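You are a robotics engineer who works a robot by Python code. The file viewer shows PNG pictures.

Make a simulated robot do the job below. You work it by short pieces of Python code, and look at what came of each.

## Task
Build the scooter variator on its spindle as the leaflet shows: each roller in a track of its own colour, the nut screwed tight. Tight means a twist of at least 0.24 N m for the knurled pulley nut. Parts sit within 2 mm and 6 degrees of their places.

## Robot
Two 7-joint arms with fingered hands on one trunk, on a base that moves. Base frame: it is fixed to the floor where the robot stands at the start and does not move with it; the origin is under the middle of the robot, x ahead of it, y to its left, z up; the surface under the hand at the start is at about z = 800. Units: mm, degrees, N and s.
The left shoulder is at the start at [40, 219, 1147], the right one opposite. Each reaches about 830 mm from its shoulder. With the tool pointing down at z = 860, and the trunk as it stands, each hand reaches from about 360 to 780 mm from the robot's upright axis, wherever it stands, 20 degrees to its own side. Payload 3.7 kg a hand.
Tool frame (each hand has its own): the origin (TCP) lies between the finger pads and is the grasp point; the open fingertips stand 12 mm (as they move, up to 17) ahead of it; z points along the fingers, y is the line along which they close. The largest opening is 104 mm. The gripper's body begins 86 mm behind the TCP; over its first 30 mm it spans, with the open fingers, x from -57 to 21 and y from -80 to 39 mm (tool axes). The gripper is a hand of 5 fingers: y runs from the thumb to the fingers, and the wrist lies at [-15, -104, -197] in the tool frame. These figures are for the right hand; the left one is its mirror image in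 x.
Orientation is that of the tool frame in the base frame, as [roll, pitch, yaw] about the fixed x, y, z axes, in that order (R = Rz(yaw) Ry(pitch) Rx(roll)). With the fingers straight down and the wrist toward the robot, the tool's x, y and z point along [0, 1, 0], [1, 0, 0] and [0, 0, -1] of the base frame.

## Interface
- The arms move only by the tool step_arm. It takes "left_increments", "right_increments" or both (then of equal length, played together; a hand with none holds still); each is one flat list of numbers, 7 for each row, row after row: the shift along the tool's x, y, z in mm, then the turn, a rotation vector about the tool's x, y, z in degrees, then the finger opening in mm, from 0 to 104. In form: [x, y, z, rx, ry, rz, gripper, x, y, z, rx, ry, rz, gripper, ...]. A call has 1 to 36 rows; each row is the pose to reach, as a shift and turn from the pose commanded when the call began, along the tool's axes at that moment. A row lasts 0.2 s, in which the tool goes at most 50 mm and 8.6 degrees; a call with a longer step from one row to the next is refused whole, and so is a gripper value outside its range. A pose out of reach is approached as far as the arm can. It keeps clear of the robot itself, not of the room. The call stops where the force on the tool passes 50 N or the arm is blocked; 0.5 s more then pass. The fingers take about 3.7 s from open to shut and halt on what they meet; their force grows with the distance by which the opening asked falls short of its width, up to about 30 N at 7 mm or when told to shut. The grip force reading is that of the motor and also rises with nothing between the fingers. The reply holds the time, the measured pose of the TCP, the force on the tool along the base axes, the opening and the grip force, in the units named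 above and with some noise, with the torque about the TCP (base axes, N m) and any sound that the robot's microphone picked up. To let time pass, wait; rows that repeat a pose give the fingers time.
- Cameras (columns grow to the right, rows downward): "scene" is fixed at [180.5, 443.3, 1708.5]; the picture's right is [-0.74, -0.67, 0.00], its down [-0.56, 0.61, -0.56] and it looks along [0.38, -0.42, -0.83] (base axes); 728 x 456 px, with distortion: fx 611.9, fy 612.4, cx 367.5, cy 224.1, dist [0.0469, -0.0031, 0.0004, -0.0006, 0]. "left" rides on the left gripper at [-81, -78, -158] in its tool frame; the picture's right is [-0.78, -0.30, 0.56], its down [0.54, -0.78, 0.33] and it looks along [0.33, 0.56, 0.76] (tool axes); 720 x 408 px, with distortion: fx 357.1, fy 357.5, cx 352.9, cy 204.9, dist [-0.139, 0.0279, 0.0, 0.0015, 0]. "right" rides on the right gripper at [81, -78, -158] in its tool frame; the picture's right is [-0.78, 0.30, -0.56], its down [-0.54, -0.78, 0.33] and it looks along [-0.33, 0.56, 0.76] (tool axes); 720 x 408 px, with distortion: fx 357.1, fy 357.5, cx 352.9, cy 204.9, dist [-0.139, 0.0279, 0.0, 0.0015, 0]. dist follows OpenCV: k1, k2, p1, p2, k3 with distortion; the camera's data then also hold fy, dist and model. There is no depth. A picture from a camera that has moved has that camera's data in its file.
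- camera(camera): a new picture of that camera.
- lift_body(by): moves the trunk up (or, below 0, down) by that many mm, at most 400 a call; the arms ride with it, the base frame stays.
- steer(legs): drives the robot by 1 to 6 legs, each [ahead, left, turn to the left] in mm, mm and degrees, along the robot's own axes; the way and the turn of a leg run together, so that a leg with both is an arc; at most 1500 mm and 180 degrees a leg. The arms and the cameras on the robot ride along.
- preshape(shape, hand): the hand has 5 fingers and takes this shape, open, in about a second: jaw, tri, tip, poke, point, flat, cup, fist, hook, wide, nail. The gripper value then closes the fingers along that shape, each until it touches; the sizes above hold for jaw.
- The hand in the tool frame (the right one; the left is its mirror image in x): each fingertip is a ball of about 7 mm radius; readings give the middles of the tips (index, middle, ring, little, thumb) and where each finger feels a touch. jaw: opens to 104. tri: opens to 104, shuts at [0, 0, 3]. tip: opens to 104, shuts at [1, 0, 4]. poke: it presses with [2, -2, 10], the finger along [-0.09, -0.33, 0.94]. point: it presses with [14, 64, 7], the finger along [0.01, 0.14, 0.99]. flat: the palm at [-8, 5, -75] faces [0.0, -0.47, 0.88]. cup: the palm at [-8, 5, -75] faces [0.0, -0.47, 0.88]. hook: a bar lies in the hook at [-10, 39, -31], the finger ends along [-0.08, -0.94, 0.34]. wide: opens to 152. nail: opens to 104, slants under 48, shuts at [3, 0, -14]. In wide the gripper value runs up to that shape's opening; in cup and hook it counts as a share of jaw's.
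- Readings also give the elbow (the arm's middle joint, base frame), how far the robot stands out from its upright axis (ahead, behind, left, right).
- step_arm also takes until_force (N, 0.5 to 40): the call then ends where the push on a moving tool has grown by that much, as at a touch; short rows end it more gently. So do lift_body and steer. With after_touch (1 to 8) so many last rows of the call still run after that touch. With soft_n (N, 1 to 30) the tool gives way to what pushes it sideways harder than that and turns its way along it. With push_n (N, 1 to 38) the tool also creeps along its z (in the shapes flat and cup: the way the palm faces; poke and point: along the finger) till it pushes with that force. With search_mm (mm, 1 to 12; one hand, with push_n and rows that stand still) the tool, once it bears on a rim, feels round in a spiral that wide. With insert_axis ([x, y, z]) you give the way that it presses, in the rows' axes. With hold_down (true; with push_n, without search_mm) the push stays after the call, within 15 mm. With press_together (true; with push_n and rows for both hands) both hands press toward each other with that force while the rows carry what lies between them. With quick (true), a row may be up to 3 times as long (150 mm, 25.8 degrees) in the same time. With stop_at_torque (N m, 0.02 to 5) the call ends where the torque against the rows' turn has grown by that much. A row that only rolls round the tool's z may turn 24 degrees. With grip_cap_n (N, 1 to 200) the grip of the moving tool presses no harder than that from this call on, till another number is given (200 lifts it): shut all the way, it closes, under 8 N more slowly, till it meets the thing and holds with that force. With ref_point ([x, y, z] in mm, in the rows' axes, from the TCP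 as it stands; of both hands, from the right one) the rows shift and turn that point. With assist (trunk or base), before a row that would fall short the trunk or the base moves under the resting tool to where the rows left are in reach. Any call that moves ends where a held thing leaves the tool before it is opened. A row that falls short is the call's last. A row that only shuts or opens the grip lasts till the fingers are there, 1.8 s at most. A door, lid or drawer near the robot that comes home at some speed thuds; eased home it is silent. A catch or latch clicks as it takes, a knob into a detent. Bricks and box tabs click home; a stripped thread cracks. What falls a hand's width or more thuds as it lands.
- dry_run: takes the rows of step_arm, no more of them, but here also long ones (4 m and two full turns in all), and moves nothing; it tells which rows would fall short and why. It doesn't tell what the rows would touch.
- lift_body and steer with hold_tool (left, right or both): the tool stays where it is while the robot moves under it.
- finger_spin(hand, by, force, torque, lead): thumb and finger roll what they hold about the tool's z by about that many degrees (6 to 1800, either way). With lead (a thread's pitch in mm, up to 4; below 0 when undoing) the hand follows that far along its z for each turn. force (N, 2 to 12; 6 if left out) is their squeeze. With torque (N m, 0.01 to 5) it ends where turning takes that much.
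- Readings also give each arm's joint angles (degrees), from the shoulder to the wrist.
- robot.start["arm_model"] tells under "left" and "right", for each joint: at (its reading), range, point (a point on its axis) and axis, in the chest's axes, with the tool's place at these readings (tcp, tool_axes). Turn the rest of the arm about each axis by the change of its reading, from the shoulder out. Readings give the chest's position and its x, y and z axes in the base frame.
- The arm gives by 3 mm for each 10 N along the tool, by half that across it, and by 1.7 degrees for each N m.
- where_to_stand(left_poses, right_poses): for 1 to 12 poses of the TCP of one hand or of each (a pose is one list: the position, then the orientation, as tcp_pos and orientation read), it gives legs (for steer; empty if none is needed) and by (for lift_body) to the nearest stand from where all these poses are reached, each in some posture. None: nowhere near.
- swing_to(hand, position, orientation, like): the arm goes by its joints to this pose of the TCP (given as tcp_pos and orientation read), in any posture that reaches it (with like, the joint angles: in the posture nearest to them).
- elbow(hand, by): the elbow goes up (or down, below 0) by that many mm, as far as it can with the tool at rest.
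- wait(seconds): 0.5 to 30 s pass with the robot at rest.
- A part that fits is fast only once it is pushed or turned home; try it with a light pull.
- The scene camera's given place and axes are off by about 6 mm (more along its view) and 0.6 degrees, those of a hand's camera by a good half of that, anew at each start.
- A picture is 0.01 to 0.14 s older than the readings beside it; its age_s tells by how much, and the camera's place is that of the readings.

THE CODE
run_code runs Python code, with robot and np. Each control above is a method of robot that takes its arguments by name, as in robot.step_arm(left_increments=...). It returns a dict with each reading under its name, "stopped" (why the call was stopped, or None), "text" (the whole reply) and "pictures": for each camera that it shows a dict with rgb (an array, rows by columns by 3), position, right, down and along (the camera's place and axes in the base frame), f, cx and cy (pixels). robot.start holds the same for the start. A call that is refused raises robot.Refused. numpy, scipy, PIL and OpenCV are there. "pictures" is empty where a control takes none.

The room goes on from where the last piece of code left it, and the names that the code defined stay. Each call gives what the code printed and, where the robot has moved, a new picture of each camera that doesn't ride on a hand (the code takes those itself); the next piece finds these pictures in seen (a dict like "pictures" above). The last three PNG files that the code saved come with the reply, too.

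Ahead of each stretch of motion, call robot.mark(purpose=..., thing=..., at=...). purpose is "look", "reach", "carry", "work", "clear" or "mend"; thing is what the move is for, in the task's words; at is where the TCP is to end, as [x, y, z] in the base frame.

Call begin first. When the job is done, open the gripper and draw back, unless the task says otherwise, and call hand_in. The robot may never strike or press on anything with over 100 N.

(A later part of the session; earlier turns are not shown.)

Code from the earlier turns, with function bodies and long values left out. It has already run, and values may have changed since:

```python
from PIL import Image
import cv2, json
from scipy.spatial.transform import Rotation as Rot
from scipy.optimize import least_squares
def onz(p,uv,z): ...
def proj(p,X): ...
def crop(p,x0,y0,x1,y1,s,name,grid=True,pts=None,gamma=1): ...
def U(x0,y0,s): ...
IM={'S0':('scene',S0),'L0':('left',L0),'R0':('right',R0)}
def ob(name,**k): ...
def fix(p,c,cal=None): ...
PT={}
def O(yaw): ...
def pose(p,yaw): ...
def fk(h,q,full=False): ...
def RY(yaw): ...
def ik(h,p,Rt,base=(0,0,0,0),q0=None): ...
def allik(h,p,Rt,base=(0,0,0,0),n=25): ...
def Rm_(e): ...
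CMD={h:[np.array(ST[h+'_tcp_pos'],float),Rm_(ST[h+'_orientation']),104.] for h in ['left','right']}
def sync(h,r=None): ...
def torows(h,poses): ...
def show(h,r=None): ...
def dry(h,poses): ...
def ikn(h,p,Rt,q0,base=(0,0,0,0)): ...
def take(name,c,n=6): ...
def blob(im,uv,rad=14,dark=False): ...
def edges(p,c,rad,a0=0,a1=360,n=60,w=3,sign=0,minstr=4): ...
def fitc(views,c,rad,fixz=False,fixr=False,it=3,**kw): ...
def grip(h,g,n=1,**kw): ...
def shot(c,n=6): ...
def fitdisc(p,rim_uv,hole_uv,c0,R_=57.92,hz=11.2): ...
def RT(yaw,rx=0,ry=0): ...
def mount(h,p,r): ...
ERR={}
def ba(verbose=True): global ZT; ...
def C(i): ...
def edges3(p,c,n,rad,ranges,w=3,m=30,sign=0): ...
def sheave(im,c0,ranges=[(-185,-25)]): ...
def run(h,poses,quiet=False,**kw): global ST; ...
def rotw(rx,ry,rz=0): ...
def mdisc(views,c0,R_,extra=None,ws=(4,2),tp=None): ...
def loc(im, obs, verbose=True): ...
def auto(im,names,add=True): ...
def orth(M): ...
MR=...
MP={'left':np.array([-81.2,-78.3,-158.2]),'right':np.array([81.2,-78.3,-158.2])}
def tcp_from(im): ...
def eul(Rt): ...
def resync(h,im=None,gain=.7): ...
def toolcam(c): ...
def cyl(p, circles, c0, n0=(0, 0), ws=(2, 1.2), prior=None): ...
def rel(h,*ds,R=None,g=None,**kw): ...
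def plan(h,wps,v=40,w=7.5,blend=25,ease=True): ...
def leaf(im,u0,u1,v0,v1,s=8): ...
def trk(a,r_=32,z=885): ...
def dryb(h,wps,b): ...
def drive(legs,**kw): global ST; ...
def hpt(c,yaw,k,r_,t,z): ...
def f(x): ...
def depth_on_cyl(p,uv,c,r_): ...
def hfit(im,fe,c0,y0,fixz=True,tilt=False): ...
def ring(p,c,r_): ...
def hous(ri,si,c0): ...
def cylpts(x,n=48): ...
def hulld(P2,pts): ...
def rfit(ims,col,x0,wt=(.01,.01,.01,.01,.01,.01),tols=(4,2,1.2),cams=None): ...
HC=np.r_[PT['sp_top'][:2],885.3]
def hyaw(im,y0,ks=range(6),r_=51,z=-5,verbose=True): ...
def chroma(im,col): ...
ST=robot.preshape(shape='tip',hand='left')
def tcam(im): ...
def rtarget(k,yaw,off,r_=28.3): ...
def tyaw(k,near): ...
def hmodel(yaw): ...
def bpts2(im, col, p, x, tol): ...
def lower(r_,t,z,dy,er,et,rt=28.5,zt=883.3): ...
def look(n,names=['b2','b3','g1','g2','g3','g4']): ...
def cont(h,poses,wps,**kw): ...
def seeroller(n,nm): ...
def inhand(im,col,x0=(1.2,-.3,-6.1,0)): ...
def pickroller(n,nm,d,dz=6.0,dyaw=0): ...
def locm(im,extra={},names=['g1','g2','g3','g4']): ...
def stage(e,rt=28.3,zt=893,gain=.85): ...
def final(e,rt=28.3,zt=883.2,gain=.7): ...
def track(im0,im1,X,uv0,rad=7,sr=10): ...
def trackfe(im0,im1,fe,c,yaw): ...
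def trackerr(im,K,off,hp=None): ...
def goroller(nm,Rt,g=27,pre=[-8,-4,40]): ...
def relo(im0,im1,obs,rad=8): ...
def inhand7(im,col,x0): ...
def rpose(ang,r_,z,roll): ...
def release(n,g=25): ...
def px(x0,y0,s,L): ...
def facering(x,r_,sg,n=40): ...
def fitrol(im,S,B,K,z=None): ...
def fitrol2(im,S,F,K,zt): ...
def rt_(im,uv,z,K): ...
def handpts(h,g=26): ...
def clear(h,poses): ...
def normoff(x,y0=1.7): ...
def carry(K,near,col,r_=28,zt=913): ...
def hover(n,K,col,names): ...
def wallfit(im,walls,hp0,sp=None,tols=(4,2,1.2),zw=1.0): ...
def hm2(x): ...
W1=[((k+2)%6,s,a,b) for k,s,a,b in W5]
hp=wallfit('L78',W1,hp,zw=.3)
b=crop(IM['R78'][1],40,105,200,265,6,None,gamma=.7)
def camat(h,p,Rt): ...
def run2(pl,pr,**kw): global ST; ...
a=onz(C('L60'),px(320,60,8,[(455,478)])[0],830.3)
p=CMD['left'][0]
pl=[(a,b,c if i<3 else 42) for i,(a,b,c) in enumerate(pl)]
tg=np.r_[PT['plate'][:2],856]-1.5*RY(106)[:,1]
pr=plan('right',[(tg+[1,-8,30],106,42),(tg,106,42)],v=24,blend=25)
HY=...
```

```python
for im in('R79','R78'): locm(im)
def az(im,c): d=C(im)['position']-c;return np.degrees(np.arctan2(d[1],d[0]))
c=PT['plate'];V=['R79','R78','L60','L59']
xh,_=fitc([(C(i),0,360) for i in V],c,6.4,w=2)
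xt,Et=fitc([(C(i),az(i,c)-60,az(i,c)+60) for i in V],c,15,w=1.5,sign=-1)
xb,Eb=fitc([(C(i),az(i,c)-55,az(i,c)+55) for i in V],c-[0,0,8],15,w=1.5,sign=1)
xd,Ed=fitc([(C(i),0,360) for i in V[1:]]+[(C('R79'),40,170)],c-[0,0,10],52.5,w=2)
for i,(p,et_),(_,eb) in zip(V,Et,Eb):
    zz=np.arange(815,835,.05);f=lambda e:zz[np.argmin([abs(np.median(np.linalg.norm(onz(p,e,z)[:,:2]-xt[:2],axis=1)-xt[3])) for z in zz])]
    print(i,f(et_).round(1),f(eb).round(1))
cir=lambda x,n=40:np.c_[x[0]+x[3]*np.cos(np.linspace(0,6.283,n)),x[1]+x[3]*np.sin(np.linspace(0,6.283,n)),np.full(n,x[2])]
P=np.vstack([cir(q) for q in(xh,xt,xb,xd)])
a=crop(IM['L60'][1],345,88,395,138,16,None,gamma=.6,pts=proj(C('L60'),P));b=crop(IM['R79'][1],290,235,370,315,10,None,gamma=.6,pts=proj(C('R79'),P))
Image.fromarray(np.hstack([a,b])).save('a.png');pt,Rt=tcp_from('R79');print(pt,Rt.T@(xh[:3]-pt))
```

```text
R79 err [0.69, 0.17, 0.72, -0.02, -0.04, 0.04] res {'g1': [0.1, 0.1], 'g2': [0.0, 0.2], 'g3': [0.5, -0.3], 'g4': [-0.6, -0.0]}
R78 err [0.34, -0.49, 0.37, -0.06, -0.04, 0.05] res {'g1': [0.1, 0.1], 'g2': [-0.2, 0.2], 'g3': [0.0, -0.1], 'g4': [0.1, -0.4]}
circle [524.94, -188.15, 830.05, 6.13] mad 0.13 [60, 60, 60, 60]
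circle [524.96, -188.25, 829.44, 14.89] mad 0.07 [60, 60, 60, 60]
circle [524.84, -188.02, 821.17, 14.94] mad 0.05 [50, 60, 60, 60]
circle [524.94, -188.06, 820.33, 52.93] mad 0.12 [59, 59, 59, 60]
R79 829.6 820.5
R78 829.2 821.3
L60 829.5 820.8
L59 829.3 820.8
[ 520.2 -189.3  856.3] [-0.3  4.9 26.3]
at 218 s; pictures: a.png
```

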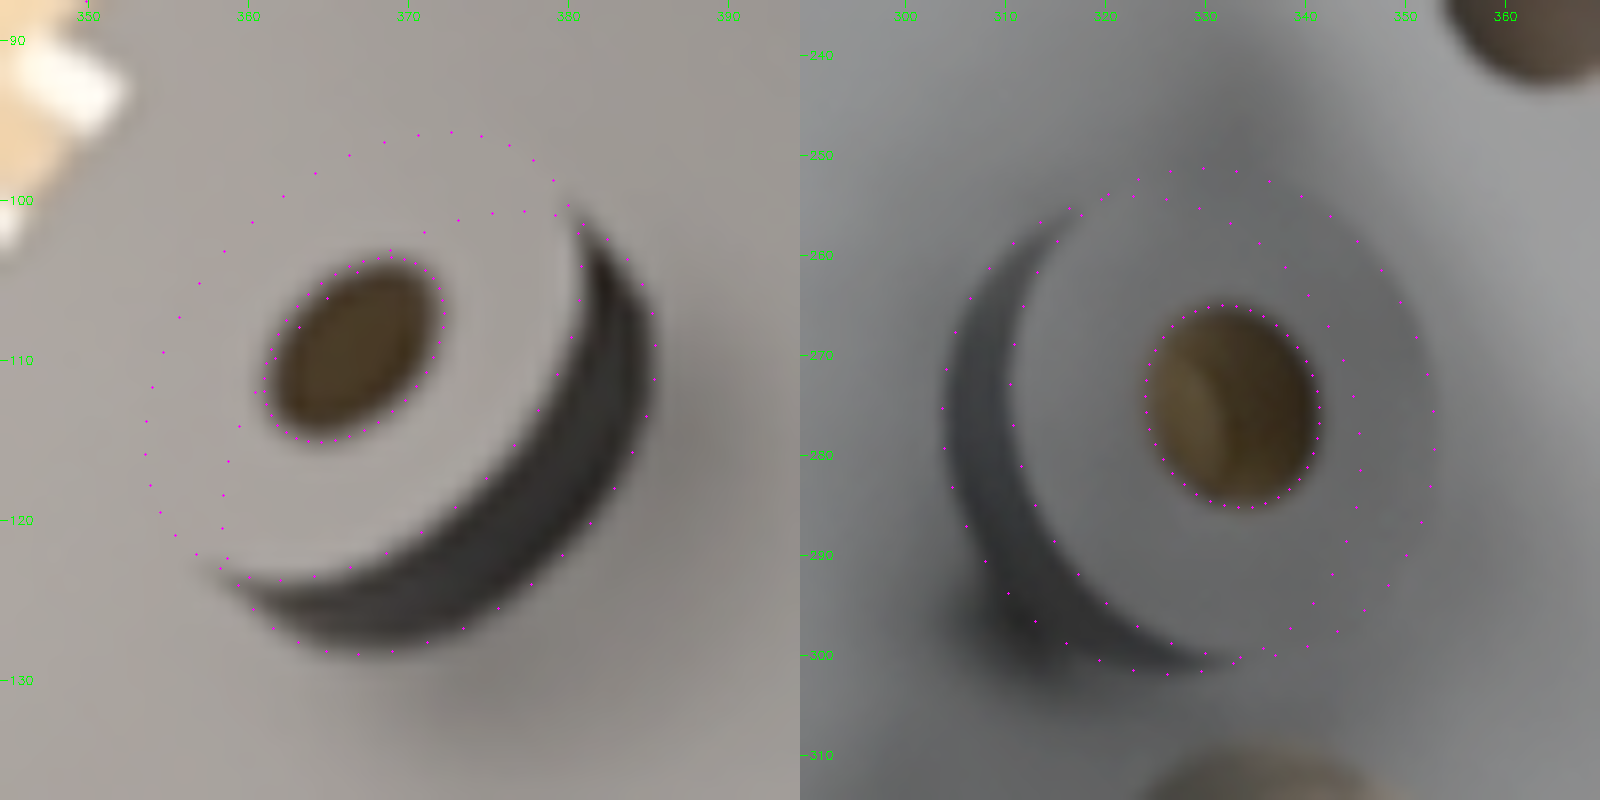

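```python
PT['plate']=np.array([524.9,-188.15,829.7]);Rt=CMD['right'][1];d=Rt@[-.2,2.5,0]
run('right',rel('right',d+[0,0,-10],d+[0,0,-20],v=5,blend=0,ease=False)+[(CMD['right'][0]+d+[0,0,z],Rt,42) for z in(-22.5,-24,-25)],until_force=2)
im='R80';take(im,'right');locm(im,names=['g1','g2']);xh,_=fitc([(C(im),0,360)],PT['plate'],6.15,fixz=True,w=3)
pt,Rt=tcp_from(im);print(pt,CMD['right'][0],Rt.T@(xh[:3]-pt));crop(IM[im][1],290,205,420,335,8,'a.png',gamma=.6,pts=proj(C(im),cir(xh)))
```

```text
t 219.9 stopped: stopped in row 8 (right hand): the force on the tool changed by as much as was asked; the commanded pose now lies on the row's line, as far along as the tool got
  right pos [525.1, -186.1, 832.5] ori [180.0, -0.4, 106.5] F [-0.3, 0.7, 1.7] T [0.02, -0.06, 0.02] w 40.2 gf 0.0
  tips [[0.9, 28.7, 4.1], [-8.9, -3.6, -47.1], [-24.7, -8.2, -54.3], [-36.1, -7.8, -62.3], [0.2, -28.5, 2.9]] q [56.6, 62.3, -77.3, 129.2, -143.2, 63.5, -122.2]
  > right_touch: [[3.0, 31.4, 13.0], -, -, -, -]
  > right joints allow a turn about the tool's z of: [320.0, -30.0]
  > stopped in row 8 (right hand): the force on the tool changed by as much as was asked; the commanded pose now lies on the row's line, as far along as the tool got
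R80 err [0.27, -0.26, -0.0, -0.02, -0.02, -0.0] res {'g1': [0.1, -0.0], 'g2': [-0.1, 0.0]}
circle [525.08, -188.51, 829.7, 6.27] mad 0.03 [60]
[ 524.  -187.3  833.8] [ 525.8 -187.8  832. ] [-1.5  0.7  4.1]
at 220 s; pictures: scene, a.png
```

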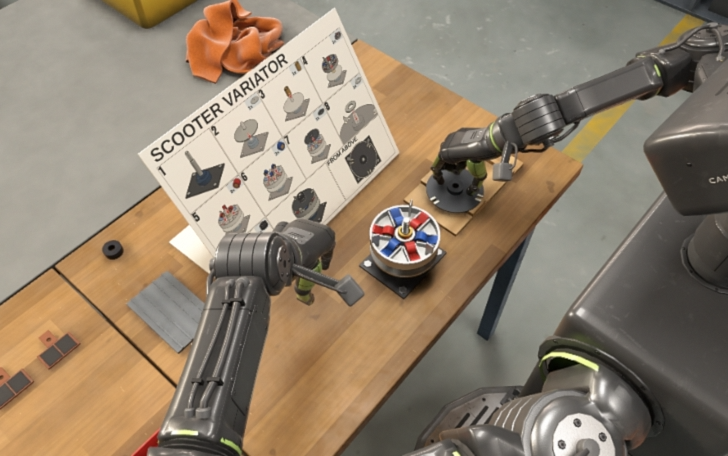

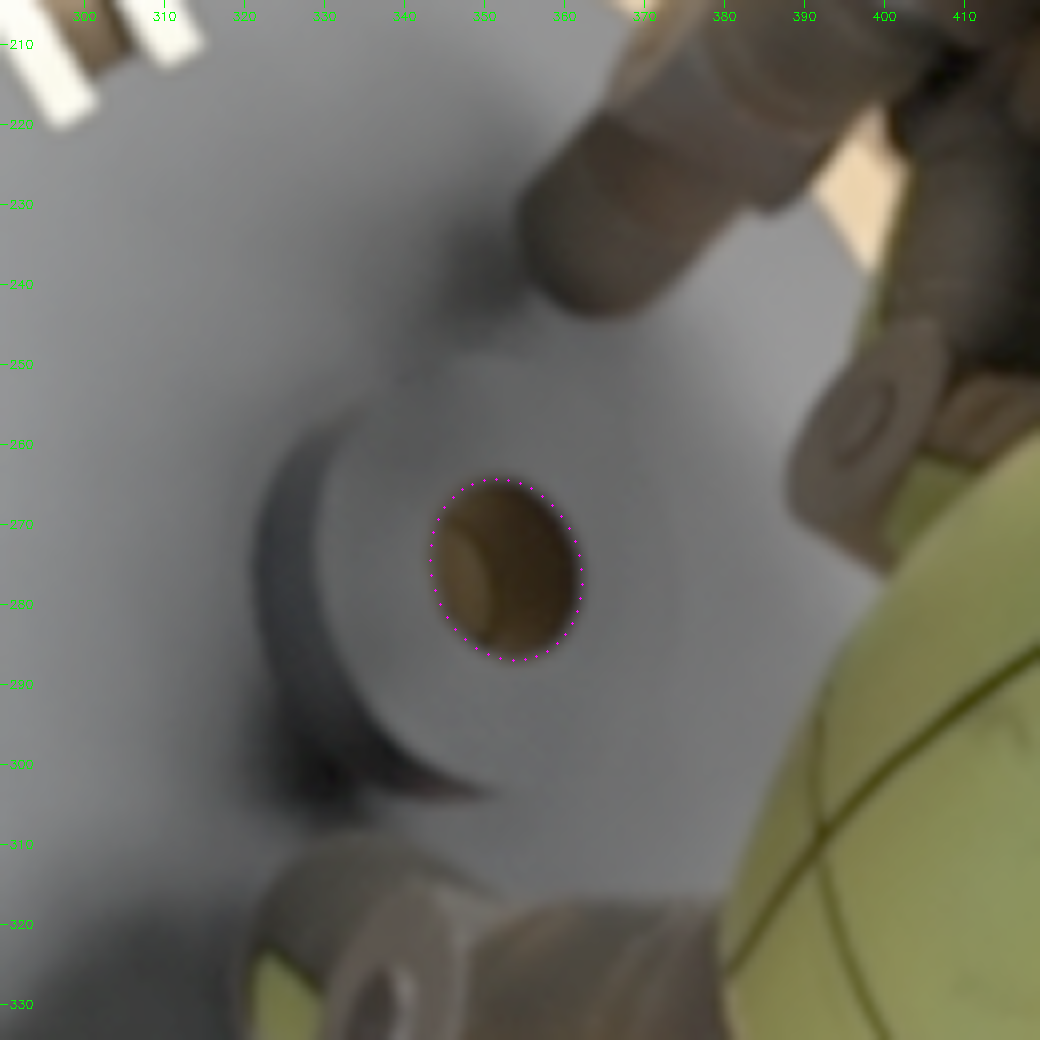

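```python
p=CMD['right'][0].copy();Rt=CMD['right'][1];q=p+Rt@[-1.6,-.5,-.8]
run('right',[(p+[0,0,.9],Rt,42),(q,Rt,42)],quiet=True)
run('right',[(q,Rt,42)]*3+[(q,Rt,0)]*5,push_n=4,grip_cap_n=16)
im='R81';take(im,'right');xh,_=fitc([(C(im),0,360)],PT['plate'],6.15,fixz=True,w=3)
pt,Rt=tcp_from(im);print(pt,CMD['right'][0],Rt.T@(xh[:3]-pt));crop(IM[im][1],290,205,420,335,8,'a.png',gamma=.6,pts=proj(C(im),cir(xh)))
```

```text
t 223.9 stopped: None
  right pos [525.5, -189.0, 833.0] ori [179.9, -0.2, 106.5] F [0.1, -0.5, 4.4] T [0.02, 0.05, 0.05] w 23.3 gf 15.6
  tips [[0.0, 18.1, 3.5], [-8.2, -3.0, -57.9], [-26.1, -6.1, -64.1], [-37.4, -5.6, -70.3], [0.1, -20.2, 3.0]] q [56.5, 62.5, -77.3, 129.0, -143.0, 63.1, -122.5]
  > left_mean force: [0.18, 0.03, -0.05]
  > right_mean force: [-0.32, -0.22, 3.82]
  > right_touch: [[0.9, 15.1, 3.9], -, -, -, [1.4, -17.4, 5.0]]
  > right joints allow a turn about the tool's z of: [320.0, -30.0]
circle [526.31, -188.63, 829.7, 6.27] mad 0.03 [60]
[ 525.7 -189.   833.6] [ 525.8 -189.5  831.7] [0.2 0.7 3.9]
at 224 s; pictures: scene, a.png
```

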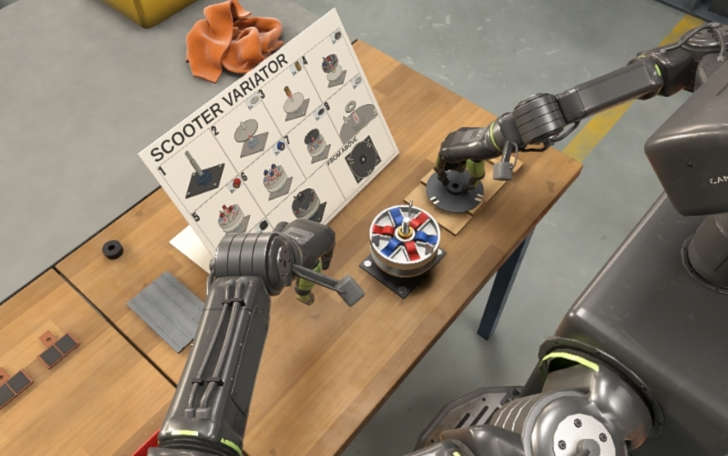

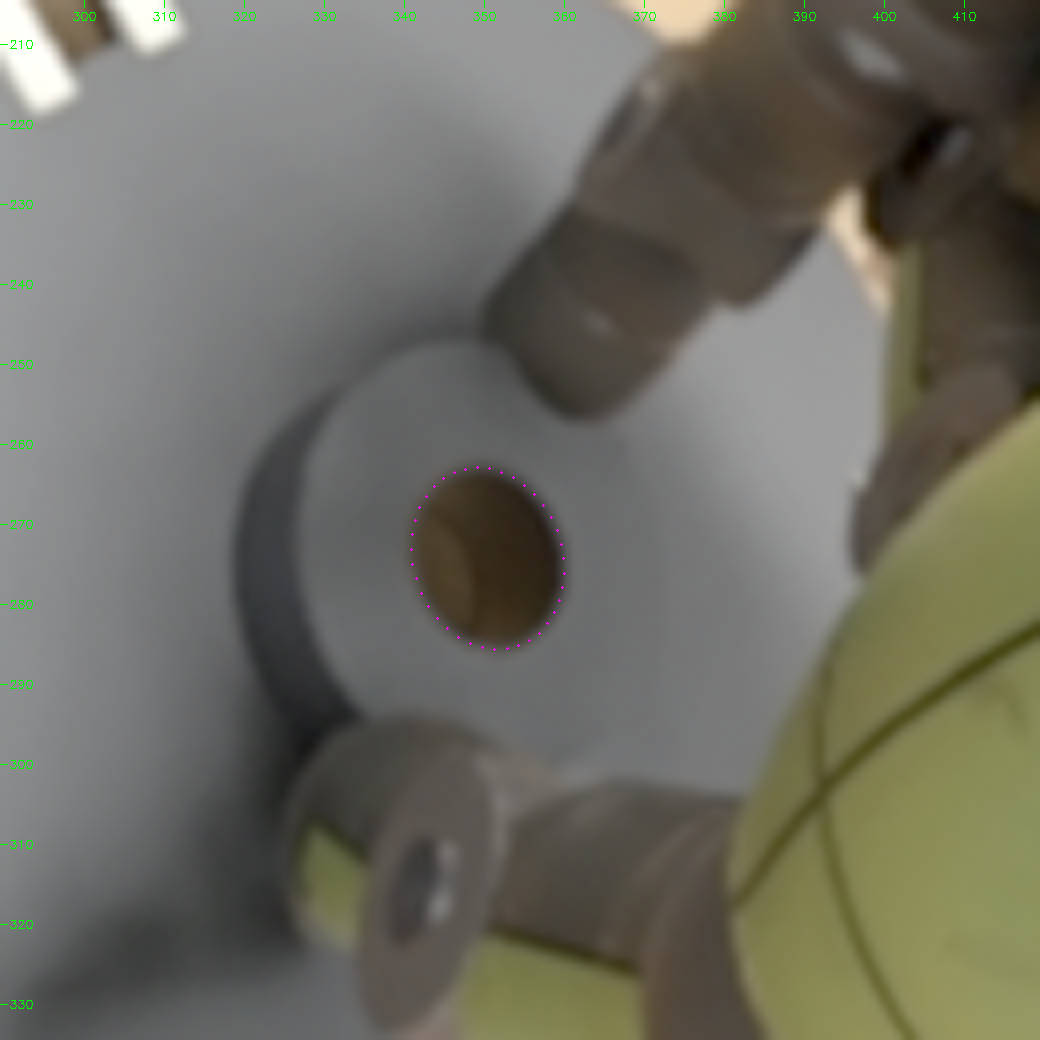

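```python
robot.mark(purpose='carry',thing='ramp plate',at=[504,-17,906])
p=CMD['right'][0].copy();Rt=CMD['right'][1]
run('right',[(p+[0,0,z],Rt,0) for z in (3,9,15)])
im='R82'; take(im,'right')
a=[crop(IM[i][1],240,170,440,390,4,None,gamma=.7) for i in('R81','R82')];Image.fromarray(np.hstack(a)).save('a.png')
```

```text
t 225.0 stopped: None
  right pos [524.7, -189.0, 846.2] ori [-179.8, -0.2, 106.6] F [0.9, -0.1, -2.2] T [0.0, 0.0, 0.03] w 22.4 gf 13.0
  tips [[-0.3, 18.8, 4.1], [-9.3, -2.2, -58.7], [-24.8, -4.7, -65.5], [-37.0, -4.5, -70.4], [0.1, -20.2, 3.0]] q [58.0, 63.0, -76.3, 130.2, -140.7, 64.7, -123.0]
  > right_touch: [[-0.8, 14.6, 4.4], -, -, -, [1.2, -15.2, 3.8]]
  > right joints allow a turn about the tool's z of: [320.0, -30.0]
at 225 s; pictures: scene, a.png
```

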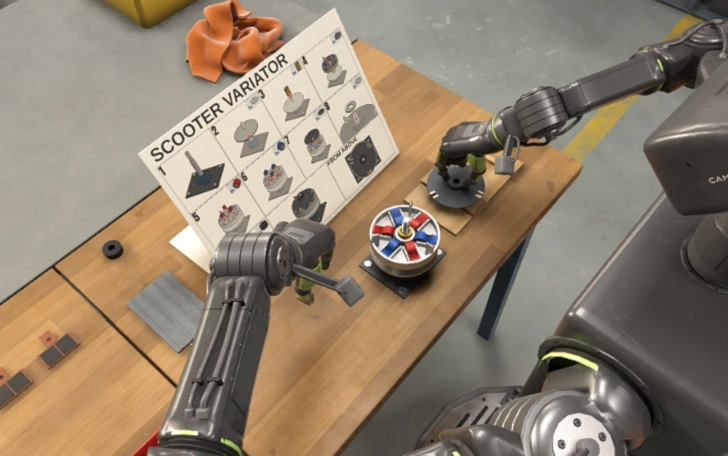

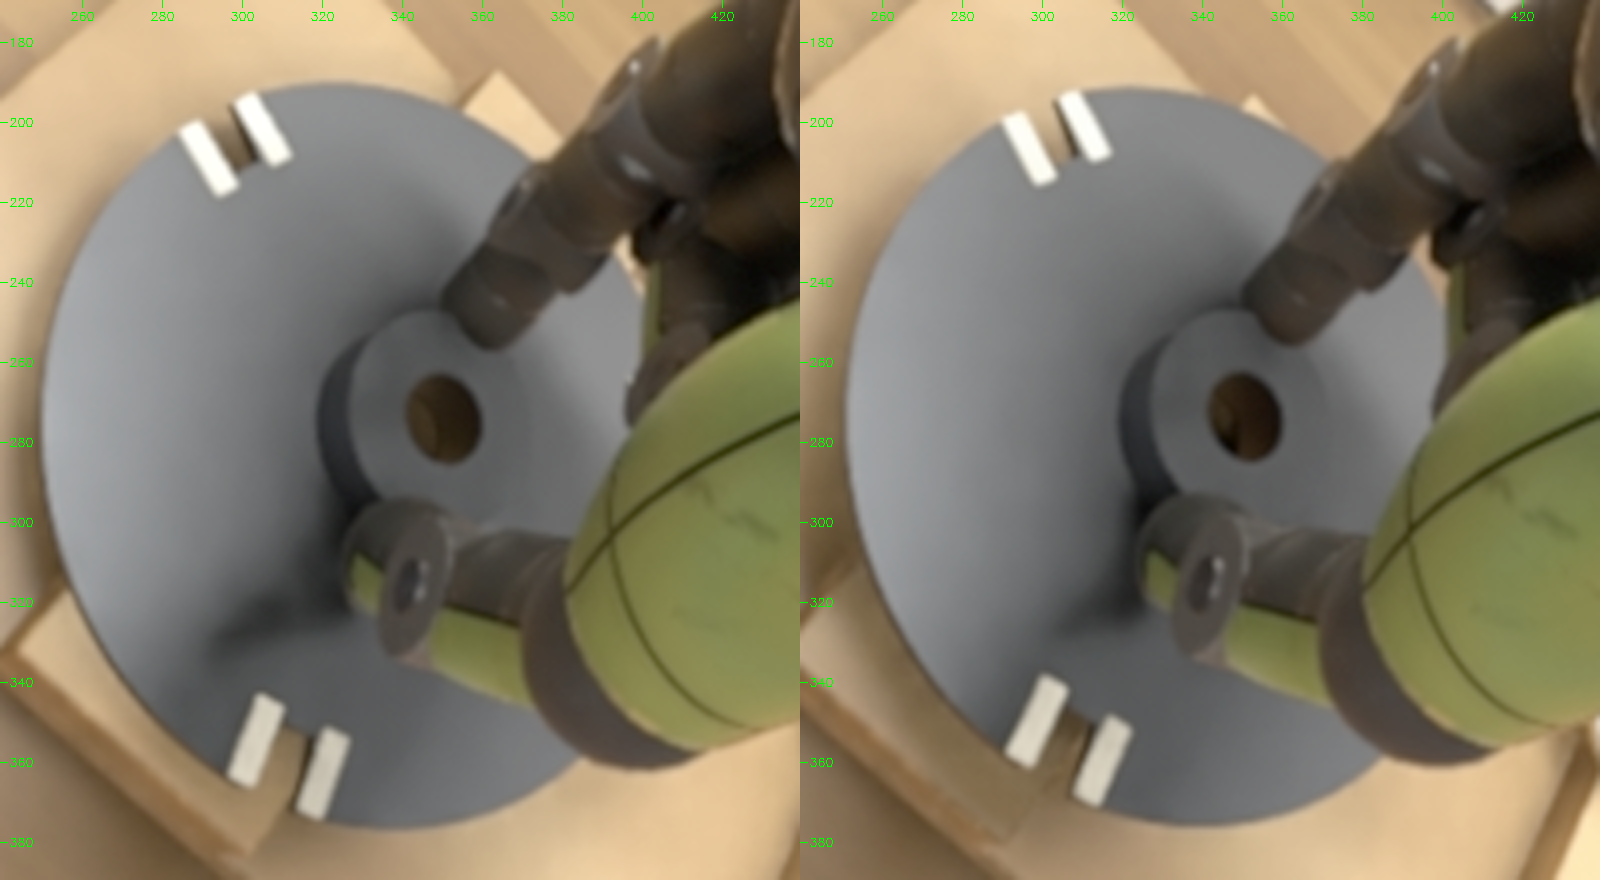

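```python
def tcamh(im):
    h=IM[im][0];T=toolcam(h);A=RY(90);p=dict(T);p['position']=A@T['position']
    for k in ['right','down','along']: p[k]=A@T[k]
    p['rgb']=IM[im][1]['rgb'];return p
def movecam(p,x):
    # camera expressed in the frame of a body at x=(pos,tiltx,tilty)
    Rb=Rot.from_rotvec(np.radians([x[3],x[4],0])).as_matrix();q=dict(p);q['position']=Rb.T@(p['position']-x[:3])
    for k in ['right','down','along']: q[k]=Rb.T@p[k]
    return q
def gpts(yaw,js): return np.array([hpt(np.zeros(3),yaw+120*j,0,47.25,s*5.15,-8.2) for j in js for s in(-1,1)])
def platefit(im,x0,js=(0,1),arcs=((15,48),(70,168),(192,215)),cam=None):
    p=cam or tcamh(im);x=np.array(x0,float)
    for w in (3,2,1.2):
        q=movecam(p,x);Eh=edges(q,[0,0,0],6.27,n=30,w=min(w,2.5));Er=np.vstack([edges(q,[0,0,-9.4],52.93,a,b,n=int((b-a)/3),w=w) for a,b in arcs])
        G=np.array([blob(im,u,13) for u in proj(q,gpts(x[5],js))])
        def f(x):
            q=movecam(p,x);return np.r_[np.linalg.norm(onz(q,Eh,0)[:,:2],axis=1)-6.27,np.linalg.norm(onz(q,Er,-9.4)[:,:2],axis=1)-52.93,(onz(q,G,-8.2)-gpts(x[5],js))[:,:2].ravel()]
        so=least_squares(f,x,loss='soft_l1',f_scale=.3);x=so.x
    print(im,'plate',np.round(x,2).tolist(),'mad %.2f'%np.median(abs(so.fun)),so.fun[-4*len(js):]);return x
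PX=platefit('R81',[.7,.2,-3.9,0,0,60]);PX=platefit('R82',PX-[0,0,0,0,0,3])
```

```text
R81 plate [0.03, 0.73, -2.92, -0.74, -0.43, 59.39] mad 0.10 [-0.   0.3 -0.   0.2 -0.   0.1 -0.   0.2]
R82 plate [0.92, 0.21, -3.78, -0.92, 1.34, 54.41] mad 0.06 [-0.2  0.2  0.   0.3 -0.2  0.2 -0.2  0.2]
at 225 s; pictures: none, as the robot has not moved
```

```python
p=CMD['right'][0].copy();Rt=RY(95);tg=np.r_[HC[:2],944]-Rt[:,1]*PX[0]-Rt[:,0]*PX[1]
ps=plan('right',[([p[0]-2,p[1]+15,935],103,None),([515,-110,952],100,None),(tg+[0,0,8],95,None),(tg,95,None)],v=24,blend=20)
print(min(clear('right',ps)),[np.round(q[0]) for q in ps]);t=robot.dry_run(right_increments=torows('right',ps))['text']
if 'every row' in t:
    run('right',ps);take('R83','right');take('L83','left');take('S83','scene');PX=platefit('R83',PX)
    crop(IM['R83'][1],190,150,470,400,4,'a.png',gamma=.7);crop(IM['L83'][1],320,0,520,200,5,'b.png',gamma=.7)
```

```text
(116, 1) [array([ 526., -188.,  855.]), array([ 525., -185.,  872.]), array([ 525., -181.,  894.]), array([ 524., -177.,  917.]), array([ 523., -168.,  935.]), array([ 520., -148.,  942.]), array([ 517., -125.,  948.]), array([ 514., -103.,  952.]), array([511., -80., 952.]), array([509., -57., 952.]), array([506., -34., 952.]), array([505., -21., 949.]), array([504., -18., 945.]), array([504., -17., 944.])]
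t 228.8 stopped: None
  right pos [502.6, -16.7, 943.2] ori [-179.9, -0.1, 95.3] F [-0.5, -0.1, -2.7] T [-0.03, 0.0, 0.03] w 23.7 gf 15.7
  tips [[-0.3, 18.8, 4.1], [-9.3, -2.2, -58.7], [-24.8, -4.7, -65.5], [-37.0, -4.5, -70.4], [0.1, -20.2, 3.0]] q [81.3, 24.0, -82.5, 128.4, -131.3, 101.2, -88.3]
  > right_touch: [[-0.3, 14.6, 3.7], -, -, -, [0.9, -15.2, 2.2]]
  > right joints allow a turn about the tool's z of: [300.0, -60.0]
R83 plate [0.76, 0.47, -3.22, -1.63, 0.91, 54.54] mad 0.09 [-0.3  0.2  0.1 -0.6 -0.2 -0.1 -1.6  0.3]
at 229 s; pictures: scene, a.png, b.png
```

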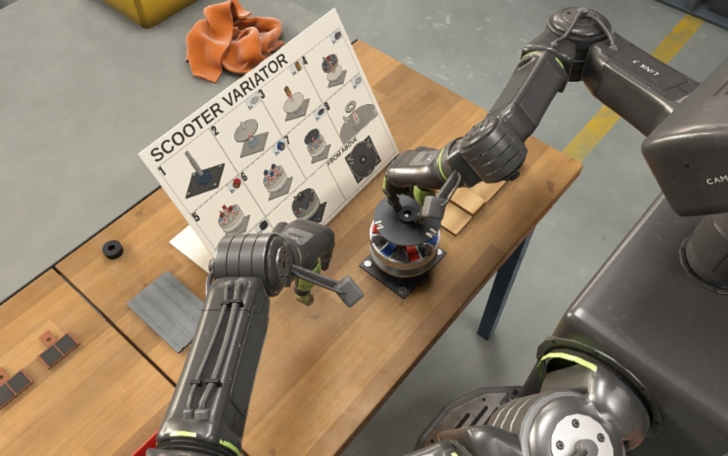

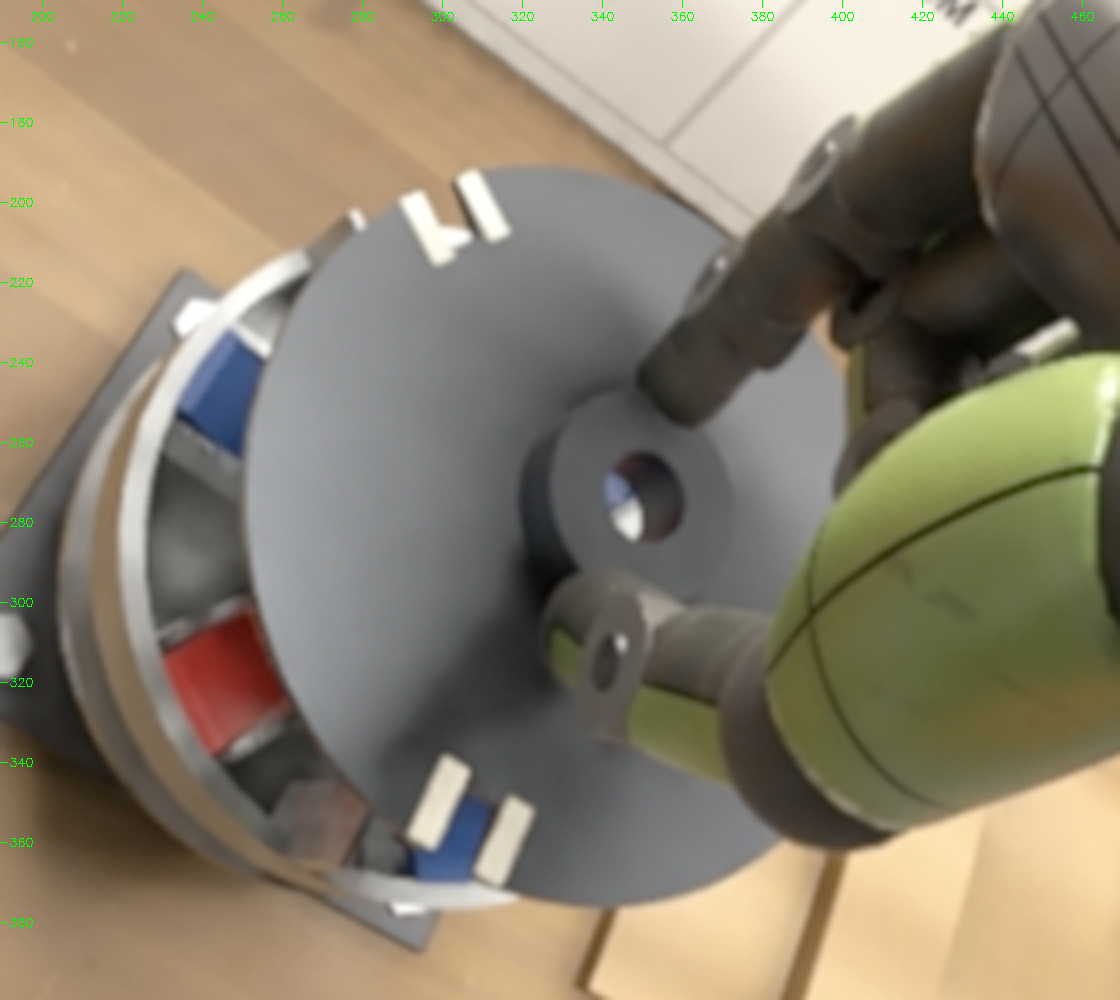

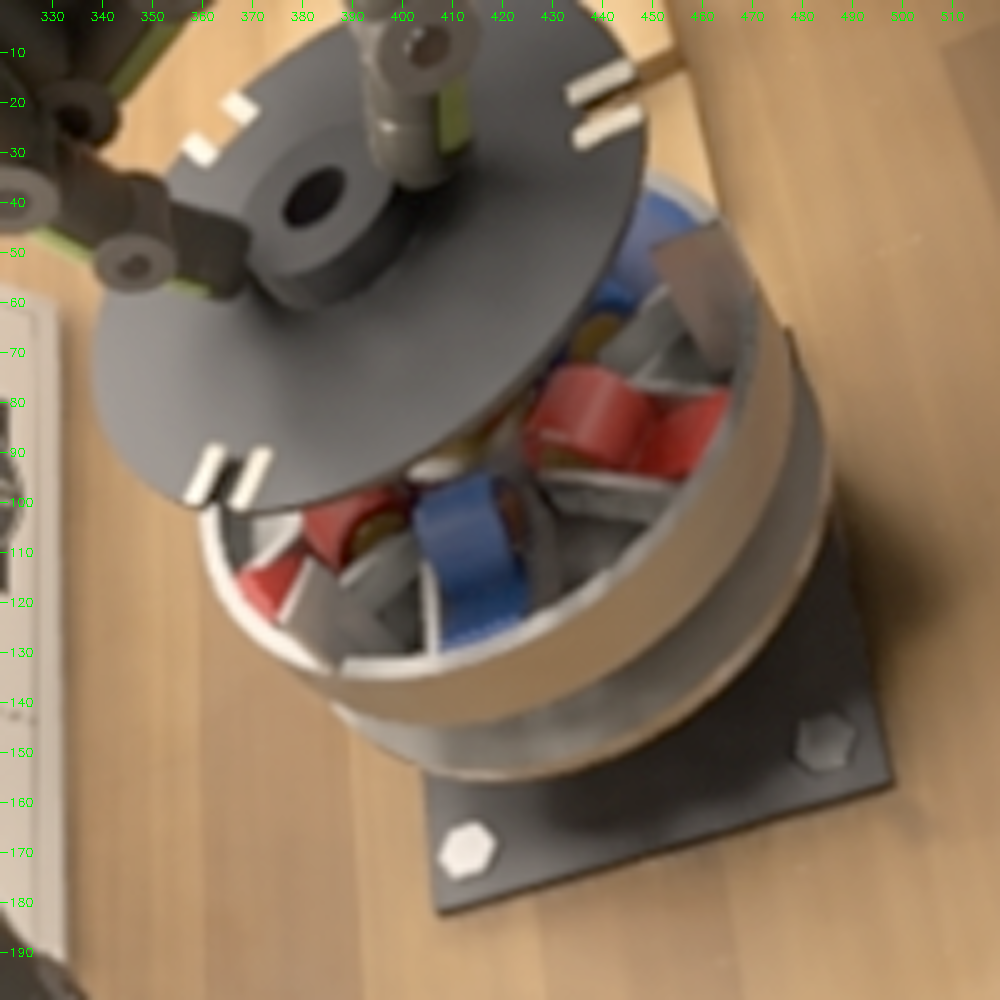

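```python
a=crop(IM['L79'][1],370,35,440,105,12,None,gamma=.7,pts=proj(C('L79'),np.r_[cir([505,-16.6,920.7,5]),cir([505,-16.6,890.5,11])]));b=crop(IM['S79'][1],388,208,423,243,24,None,gamma=1.2,pts=proj(C('S79'),np.r_[cir([505,-16.6,920.7,5]),cir([505,-16.6,890.5,11])]))
Image.fromarray(np.hstack([a,b])).save('a.png')
for i in('L79','L83'): print(blob(i,[413,170],12),C(i)['position'])
# housing rim in well-localised earlier views
for i in('L59','L60','L74'): pass
xo,_=fitc([(C('L59'),95,170),(C('L59'),190,275),(C('L60'),190,275),(C('S79'),-50,50),(C('S79'),200,290),(C('L79'),-50,30),(C('L79'),200,280)],[505,-16.6,879],56.5,w=1.5,sign=-1)
xi_,_=fitc([(C('L59'),95,170),(C('L59'),190,275),(C('L60'),190,275),(C('S79'),0,360),(C('L79'),0,360)],[505,-16.6,879],53,w=1.5,sign=1)
```

```text
[412.7 170.5] [ 405.   216.5 1125.2]
[412.7 169.7] [ 404.7  216.3 1124.5]
circle [506.05, -17.89, 881.69, 57.39] mad 0.14 [60, 60, 60, 60, 60, 36, 38]
circle [506.64, -17.78, 878.18, 53.04] mad 0.43 [51, 58, 59, 54, 28]
at 229 s; pictures: a.png
```

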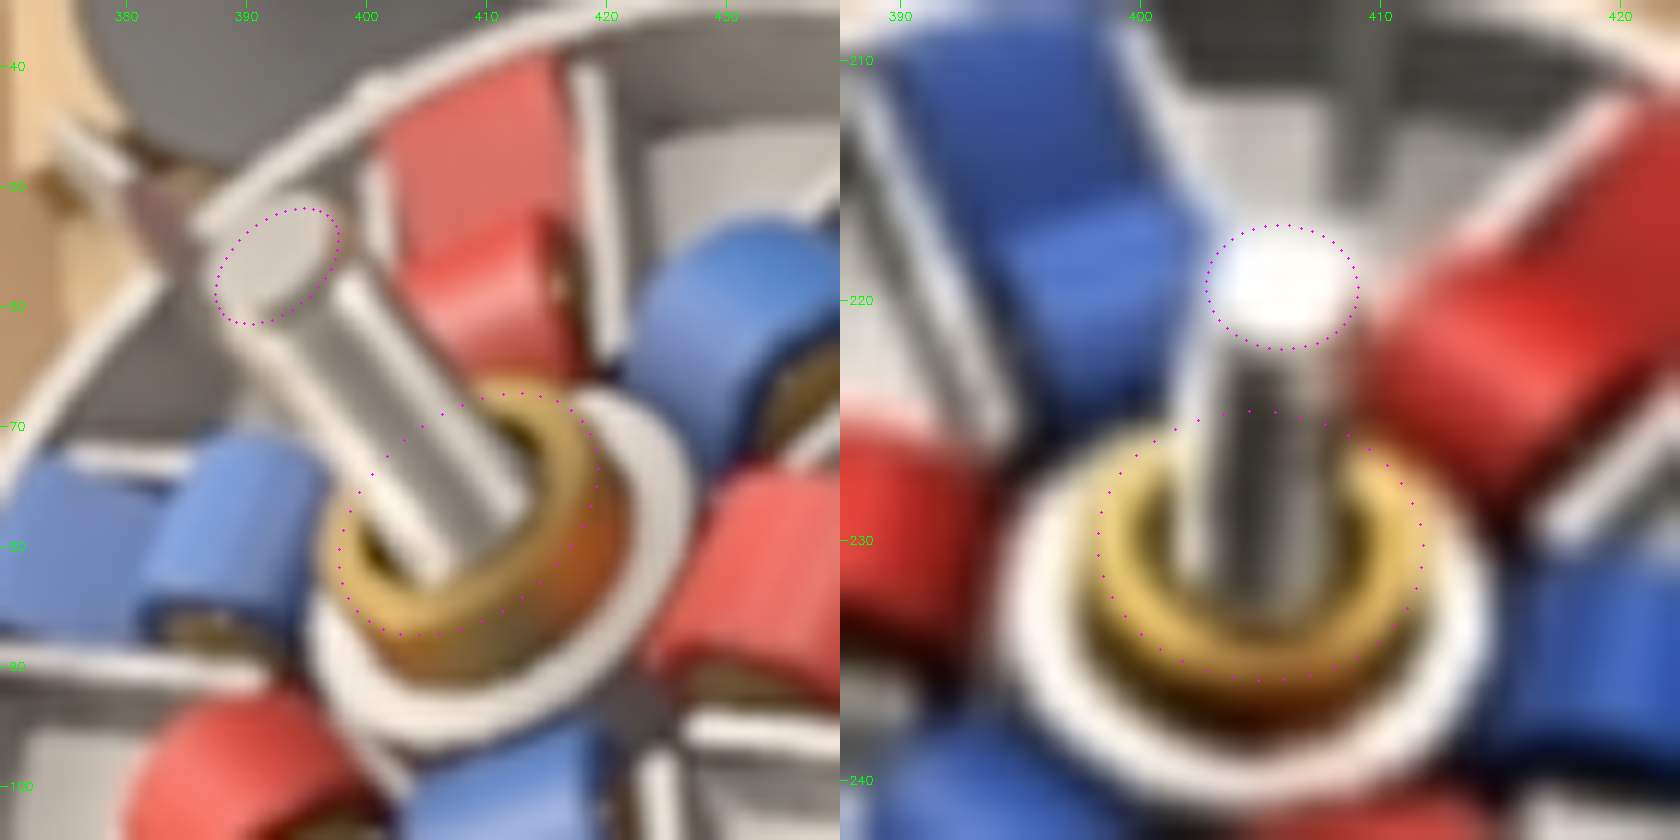

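```python
loc('L79',{'b1':blob('L79',[413,170],12),'sp_top':px(370,35,12,[(278,267)])[0]})
def locL(im):
    ERR.pop(im,None);c0=C('L79');P=[];U_=[]
    for uv,z in [((413,170),807.7),((484,147),807.7),((498,156),803),((408,182),803)]:
        a=IM['L79'][1]['rgb'].astype(np.float32).mean(2);b=IM[im][1]['rgb'].astype(np.float32).mean(2);W=np.eye(2,3,dtype=np.float32);u,v=uv
        try: _,W=cv2.findTransformECC(a[v-10:v+11,u-10:u+11].copy(),b[v-10:v+11,u-10:u+11].copy(),W,cv2.MOTION_TRANSLATION,(3,100,1e-5),None,1)
        except Exception: continue
        PT['q%d'%u]=onz(c0,np.array(uv,float),z);U_.append(('q%d'%u,np.array(uv)+W[:,2]))
    loc(im,dict(U_))
locL('L83');pt,Rt=tcp_from('R83');print('cam tcp',pt,'plate',pt+Rt@[PX[1],PX[0],-PX[2]])
ul=blob('L83',[382,39],12,True);us=blob('S83',proj(C('S83'),np.r_[504,-16.6,940]),6,True)
for z in(938,939,940,941,942): print(z,onz(C('L83'),ul,z),onz(C('S83'),us,z))
for z in (879,881,883):
  print('rim z',z)
  for v in ([(C('R83'),75,165),(C('R83'),190,210)],[(C('S79'),-50,50),(C('S79'),200,290),(C('S79'),75,165)],[(C('L79'),-50,30),(C('L79'),200,280),(C('L79'),75,165)],[(C('L59'),95,170),(C('L59'),190,275)]): fitc(v,[505,-16.6,z],57.2,fixz=True,fixr=True,w=2,sign=-1)
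```

```text
L79 err [-0.12, 0.29, -0.91, 0.06, -0.05, 0.03] res {'b1': [0.4, 0.6], 'sp_top': [-0.3, -0.4]}
L83 err [-0.39, 0.6, -0.65, 0.06, 0.04, -0.01] res {'q413': [-0.2, 0.2], 'q484': [1.4, -0.9], 'q498': [-0.1, 0.3], 'q408': [-0.3, 0.1]}
cam tcp [501.7 -16.8 943.5] plate [502.5 -16.3 940.3]
938 [504.8 -20.1 938. ] [501.5 -16.5 938. ]
939 [504.2 -18.8 939. ] [501.1 -15.9 939. ]
940 [503.7 -17.5 940. ] [500.6 -15.3 940. ]
941 [503.2 -16.3 941. ] [500.2 -14.7 941. ]
942 [502.6 -15.  942. ] [499.8 -14.1 942. ]
rim z 879
circle [504.63, -16.83, 879.0, 57.2] mad 0.27 [55, 60]
circle [505.8, -17.5, 879.0, 57.2] mad 0.34 [44, 54, 60]
circle [505.82, -20.08, 879.0, 57.2] mad 0.28 [30, 35, 60]
circle [506.79, -18.4, 879.0, 57.2] mad 0.26 [60, 60]
rim z 881
circle [504.42, -16.37, 881.0, 57.2] mad 0.19 [55, 60]
circle [506.36, -16.83, 881.0, 57.2] mad 0.32 [60, 60, 60]
circle [506.1, -19.7, 881.0, 57.2] mad 0.45 [60, 60, 60]
circle [506.05, -18.1, 881.0, 57.2] mad 0.17 [60, 60]
rim z 883
circle [504.22, -15.89, 883.0, 57.2] mad 0.11 [55, 60]
circle [505.51, -16.26, 883.0, 57.2] mad 0.31 [60, 60, 60]
circle [505.88, -17.86, 883.0, 57.2] mad 0.36 [60, 60, 60]
circle [505.36, -17.81, 883.0, 57.2] mad 0.04 [60, 60]
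at 229 s; pictures: none, as the robot has not moved
```

```python
def seeplate(n,zt):
    global PX
    R_,L_='R%d'%n,'L%d'%n;take(R_,'right');take(L_,'left');PX=platefit(R_,PX);locL(L_)
    pt,Rt=tcp_from(R_);c=pt+Rt@[PX[1],PX[0],-PX[2]];xr,_=fitc([(C(R_),75,165),(C(R_),190,205)],[505,-16.6,883.5],57.2,fixz=True,fixr=True,w=2,sign=-1)
    a=c-np.r_[xr[:2]-[505.4,-16.9],0];z=(c[2]+ST['right_tcp_pos'][2]-3.3+zt)/3
    b=onz(C(L_),blob(L_,proj(C(L_),np.r_[a[:2],z]),10,True),z);print('plate by right',a,'by left',b)
    crop(IM[R_][1],210,160,450,400,4,'a.png',gamma=.7);crop(IM[L_][1],330,0,500,170,6,'b.png',gamma=.7);return a,b
run('right',rel('right',[1.2,.8,-5],v=3,ease=False),until_force=2)
a,b=seeplate(84,935.3)
```

```text
t 229.7 stopped: None
  right pos [503.7, -15.0, 938.8] ori [-179.9, -0.1, 95.3] F [-0.6, 0.0, -1.6] T [0.02, 0.0, -0.01] w 23.7 gf 16.4
  tips [[-0.3, 18.8, 4.1], [-9.3, -2.2, -58.7], [-24.8, -4.7, -65.5], [-37.0, -4.5, -70.4], [0.1, -20.2, 3.0]] q [80.8, 23.8, -83.2, 127.9, -132.1, 100.7, -88.3]
  > right_touch: [[0.0, 14.9, 3.8], -, -, -, [0.8, -15.0, 2.7]]
  > right joints allow a turn about the tool's z of: [290.0, -60.0]
R84 plate [0.59, 0.66, -2.8, -1.07, 1.57, 54.46] mad 0.10 [-0.3  0.1 -0.1 -0.7 -0.1  0.  -0.1  0.2]
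L84 err [-0.41, 0.6, -0.7, 0.06, 0.04, -0.01] res {'q413': [-0.3, 0.2], 'q484': [1.4, -0.9], 'q498': [-0.0, 0.3], 'q408': [-0.3, 0.1]}
circle [505.08, -15.36, 883.5, 57.2] mad 0.08 [58, 60]
plate by right [505.1 -15.8 935.2] by left [504.9 -15.6 935.3]
at 230 s; pictures: scene, a.png, b.png
```

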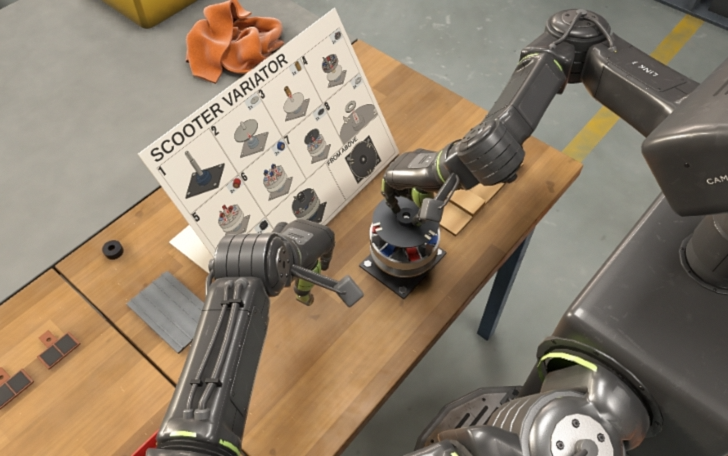

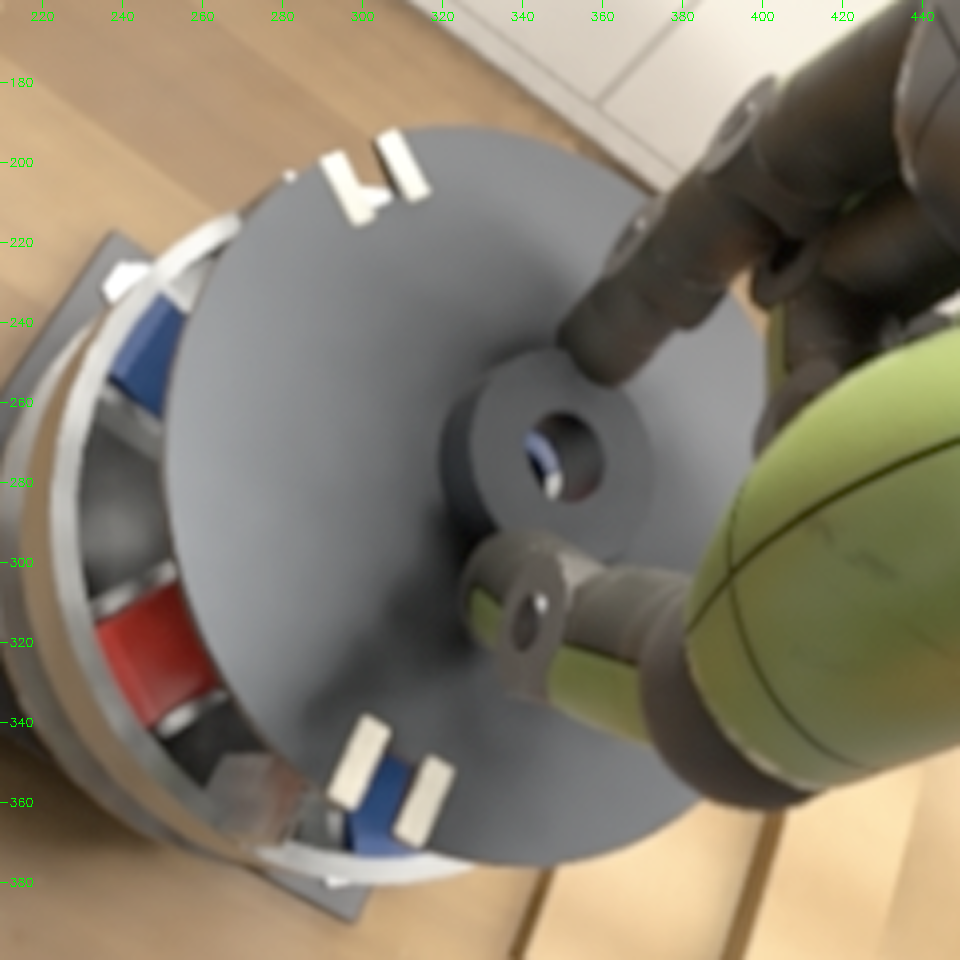

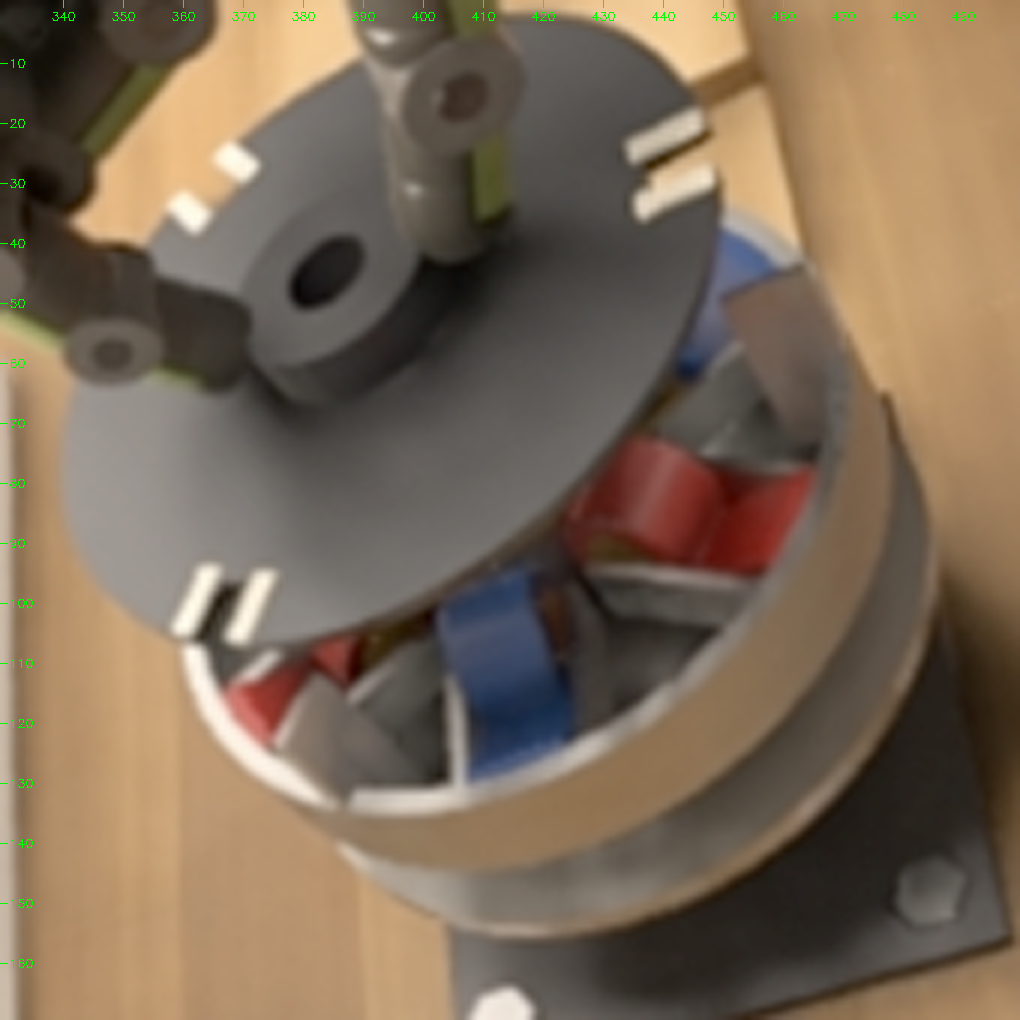

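```python
p=CMD['right'][0].copy();Rt=CMD['right'][1]
run('right',[(p+[.1,-.5,-z],Rt,0) for z in(1.5,3.5,5.5,8,11,14,16)],until_force=3)
a,b=seeplate(85,CMD['right'][0][2]-3.6)
```

```text
t 231.5 stopped: None
  right pos [503.9, -17.0, 922.2] ori [-179.9, -0.1, 95.3] F [0.3, 0.7, -2.5] T [-0.01, 0.01, -0.04] w 23.4 gf 15.6
  tips [[-0.3, 18.8, 4.1], [-9.3, -2.2, -58.7], [-24.8, -4.7, -65.5], [-37.0, -4.5, -70.4], [0.1, -20.2, 3.0]] q [79.3, 24.5, -85.1, 128.0, -134.8, 99.3, -87.9]
  > right_touch: [[-1.5, 15.0, 4.7], -, -, -, [1.4, -15.5, 3.4]]
  > right joints allow a turn about the tool's z of: [290.0, -60.0]
R85 plate [0.63, 0.71, -3.08, 0.09, 1.65, 54.42] mad 0.14 [-0.2 -0.1  1.5  0.4 -0.1 -0.1 -0.2  0. ]
L85 err [-0.31, 0.81, -0.46, 0.06, 0.04, -0.06] res {'q413': [-0.3, -0.0], 'q484': [0.2, 0.3], 'q498': [0.2, -0.0], 'q408': [-0.3, -0.1]}
circle [504.52, -15.75, 883.5, 57.2] mad 0.12 [60, 48]
plate by right [504.7 -17.6 920.6] by left [506.  -18.  919.6]
at 232 s; pictures: scene, a.png, b.png
```

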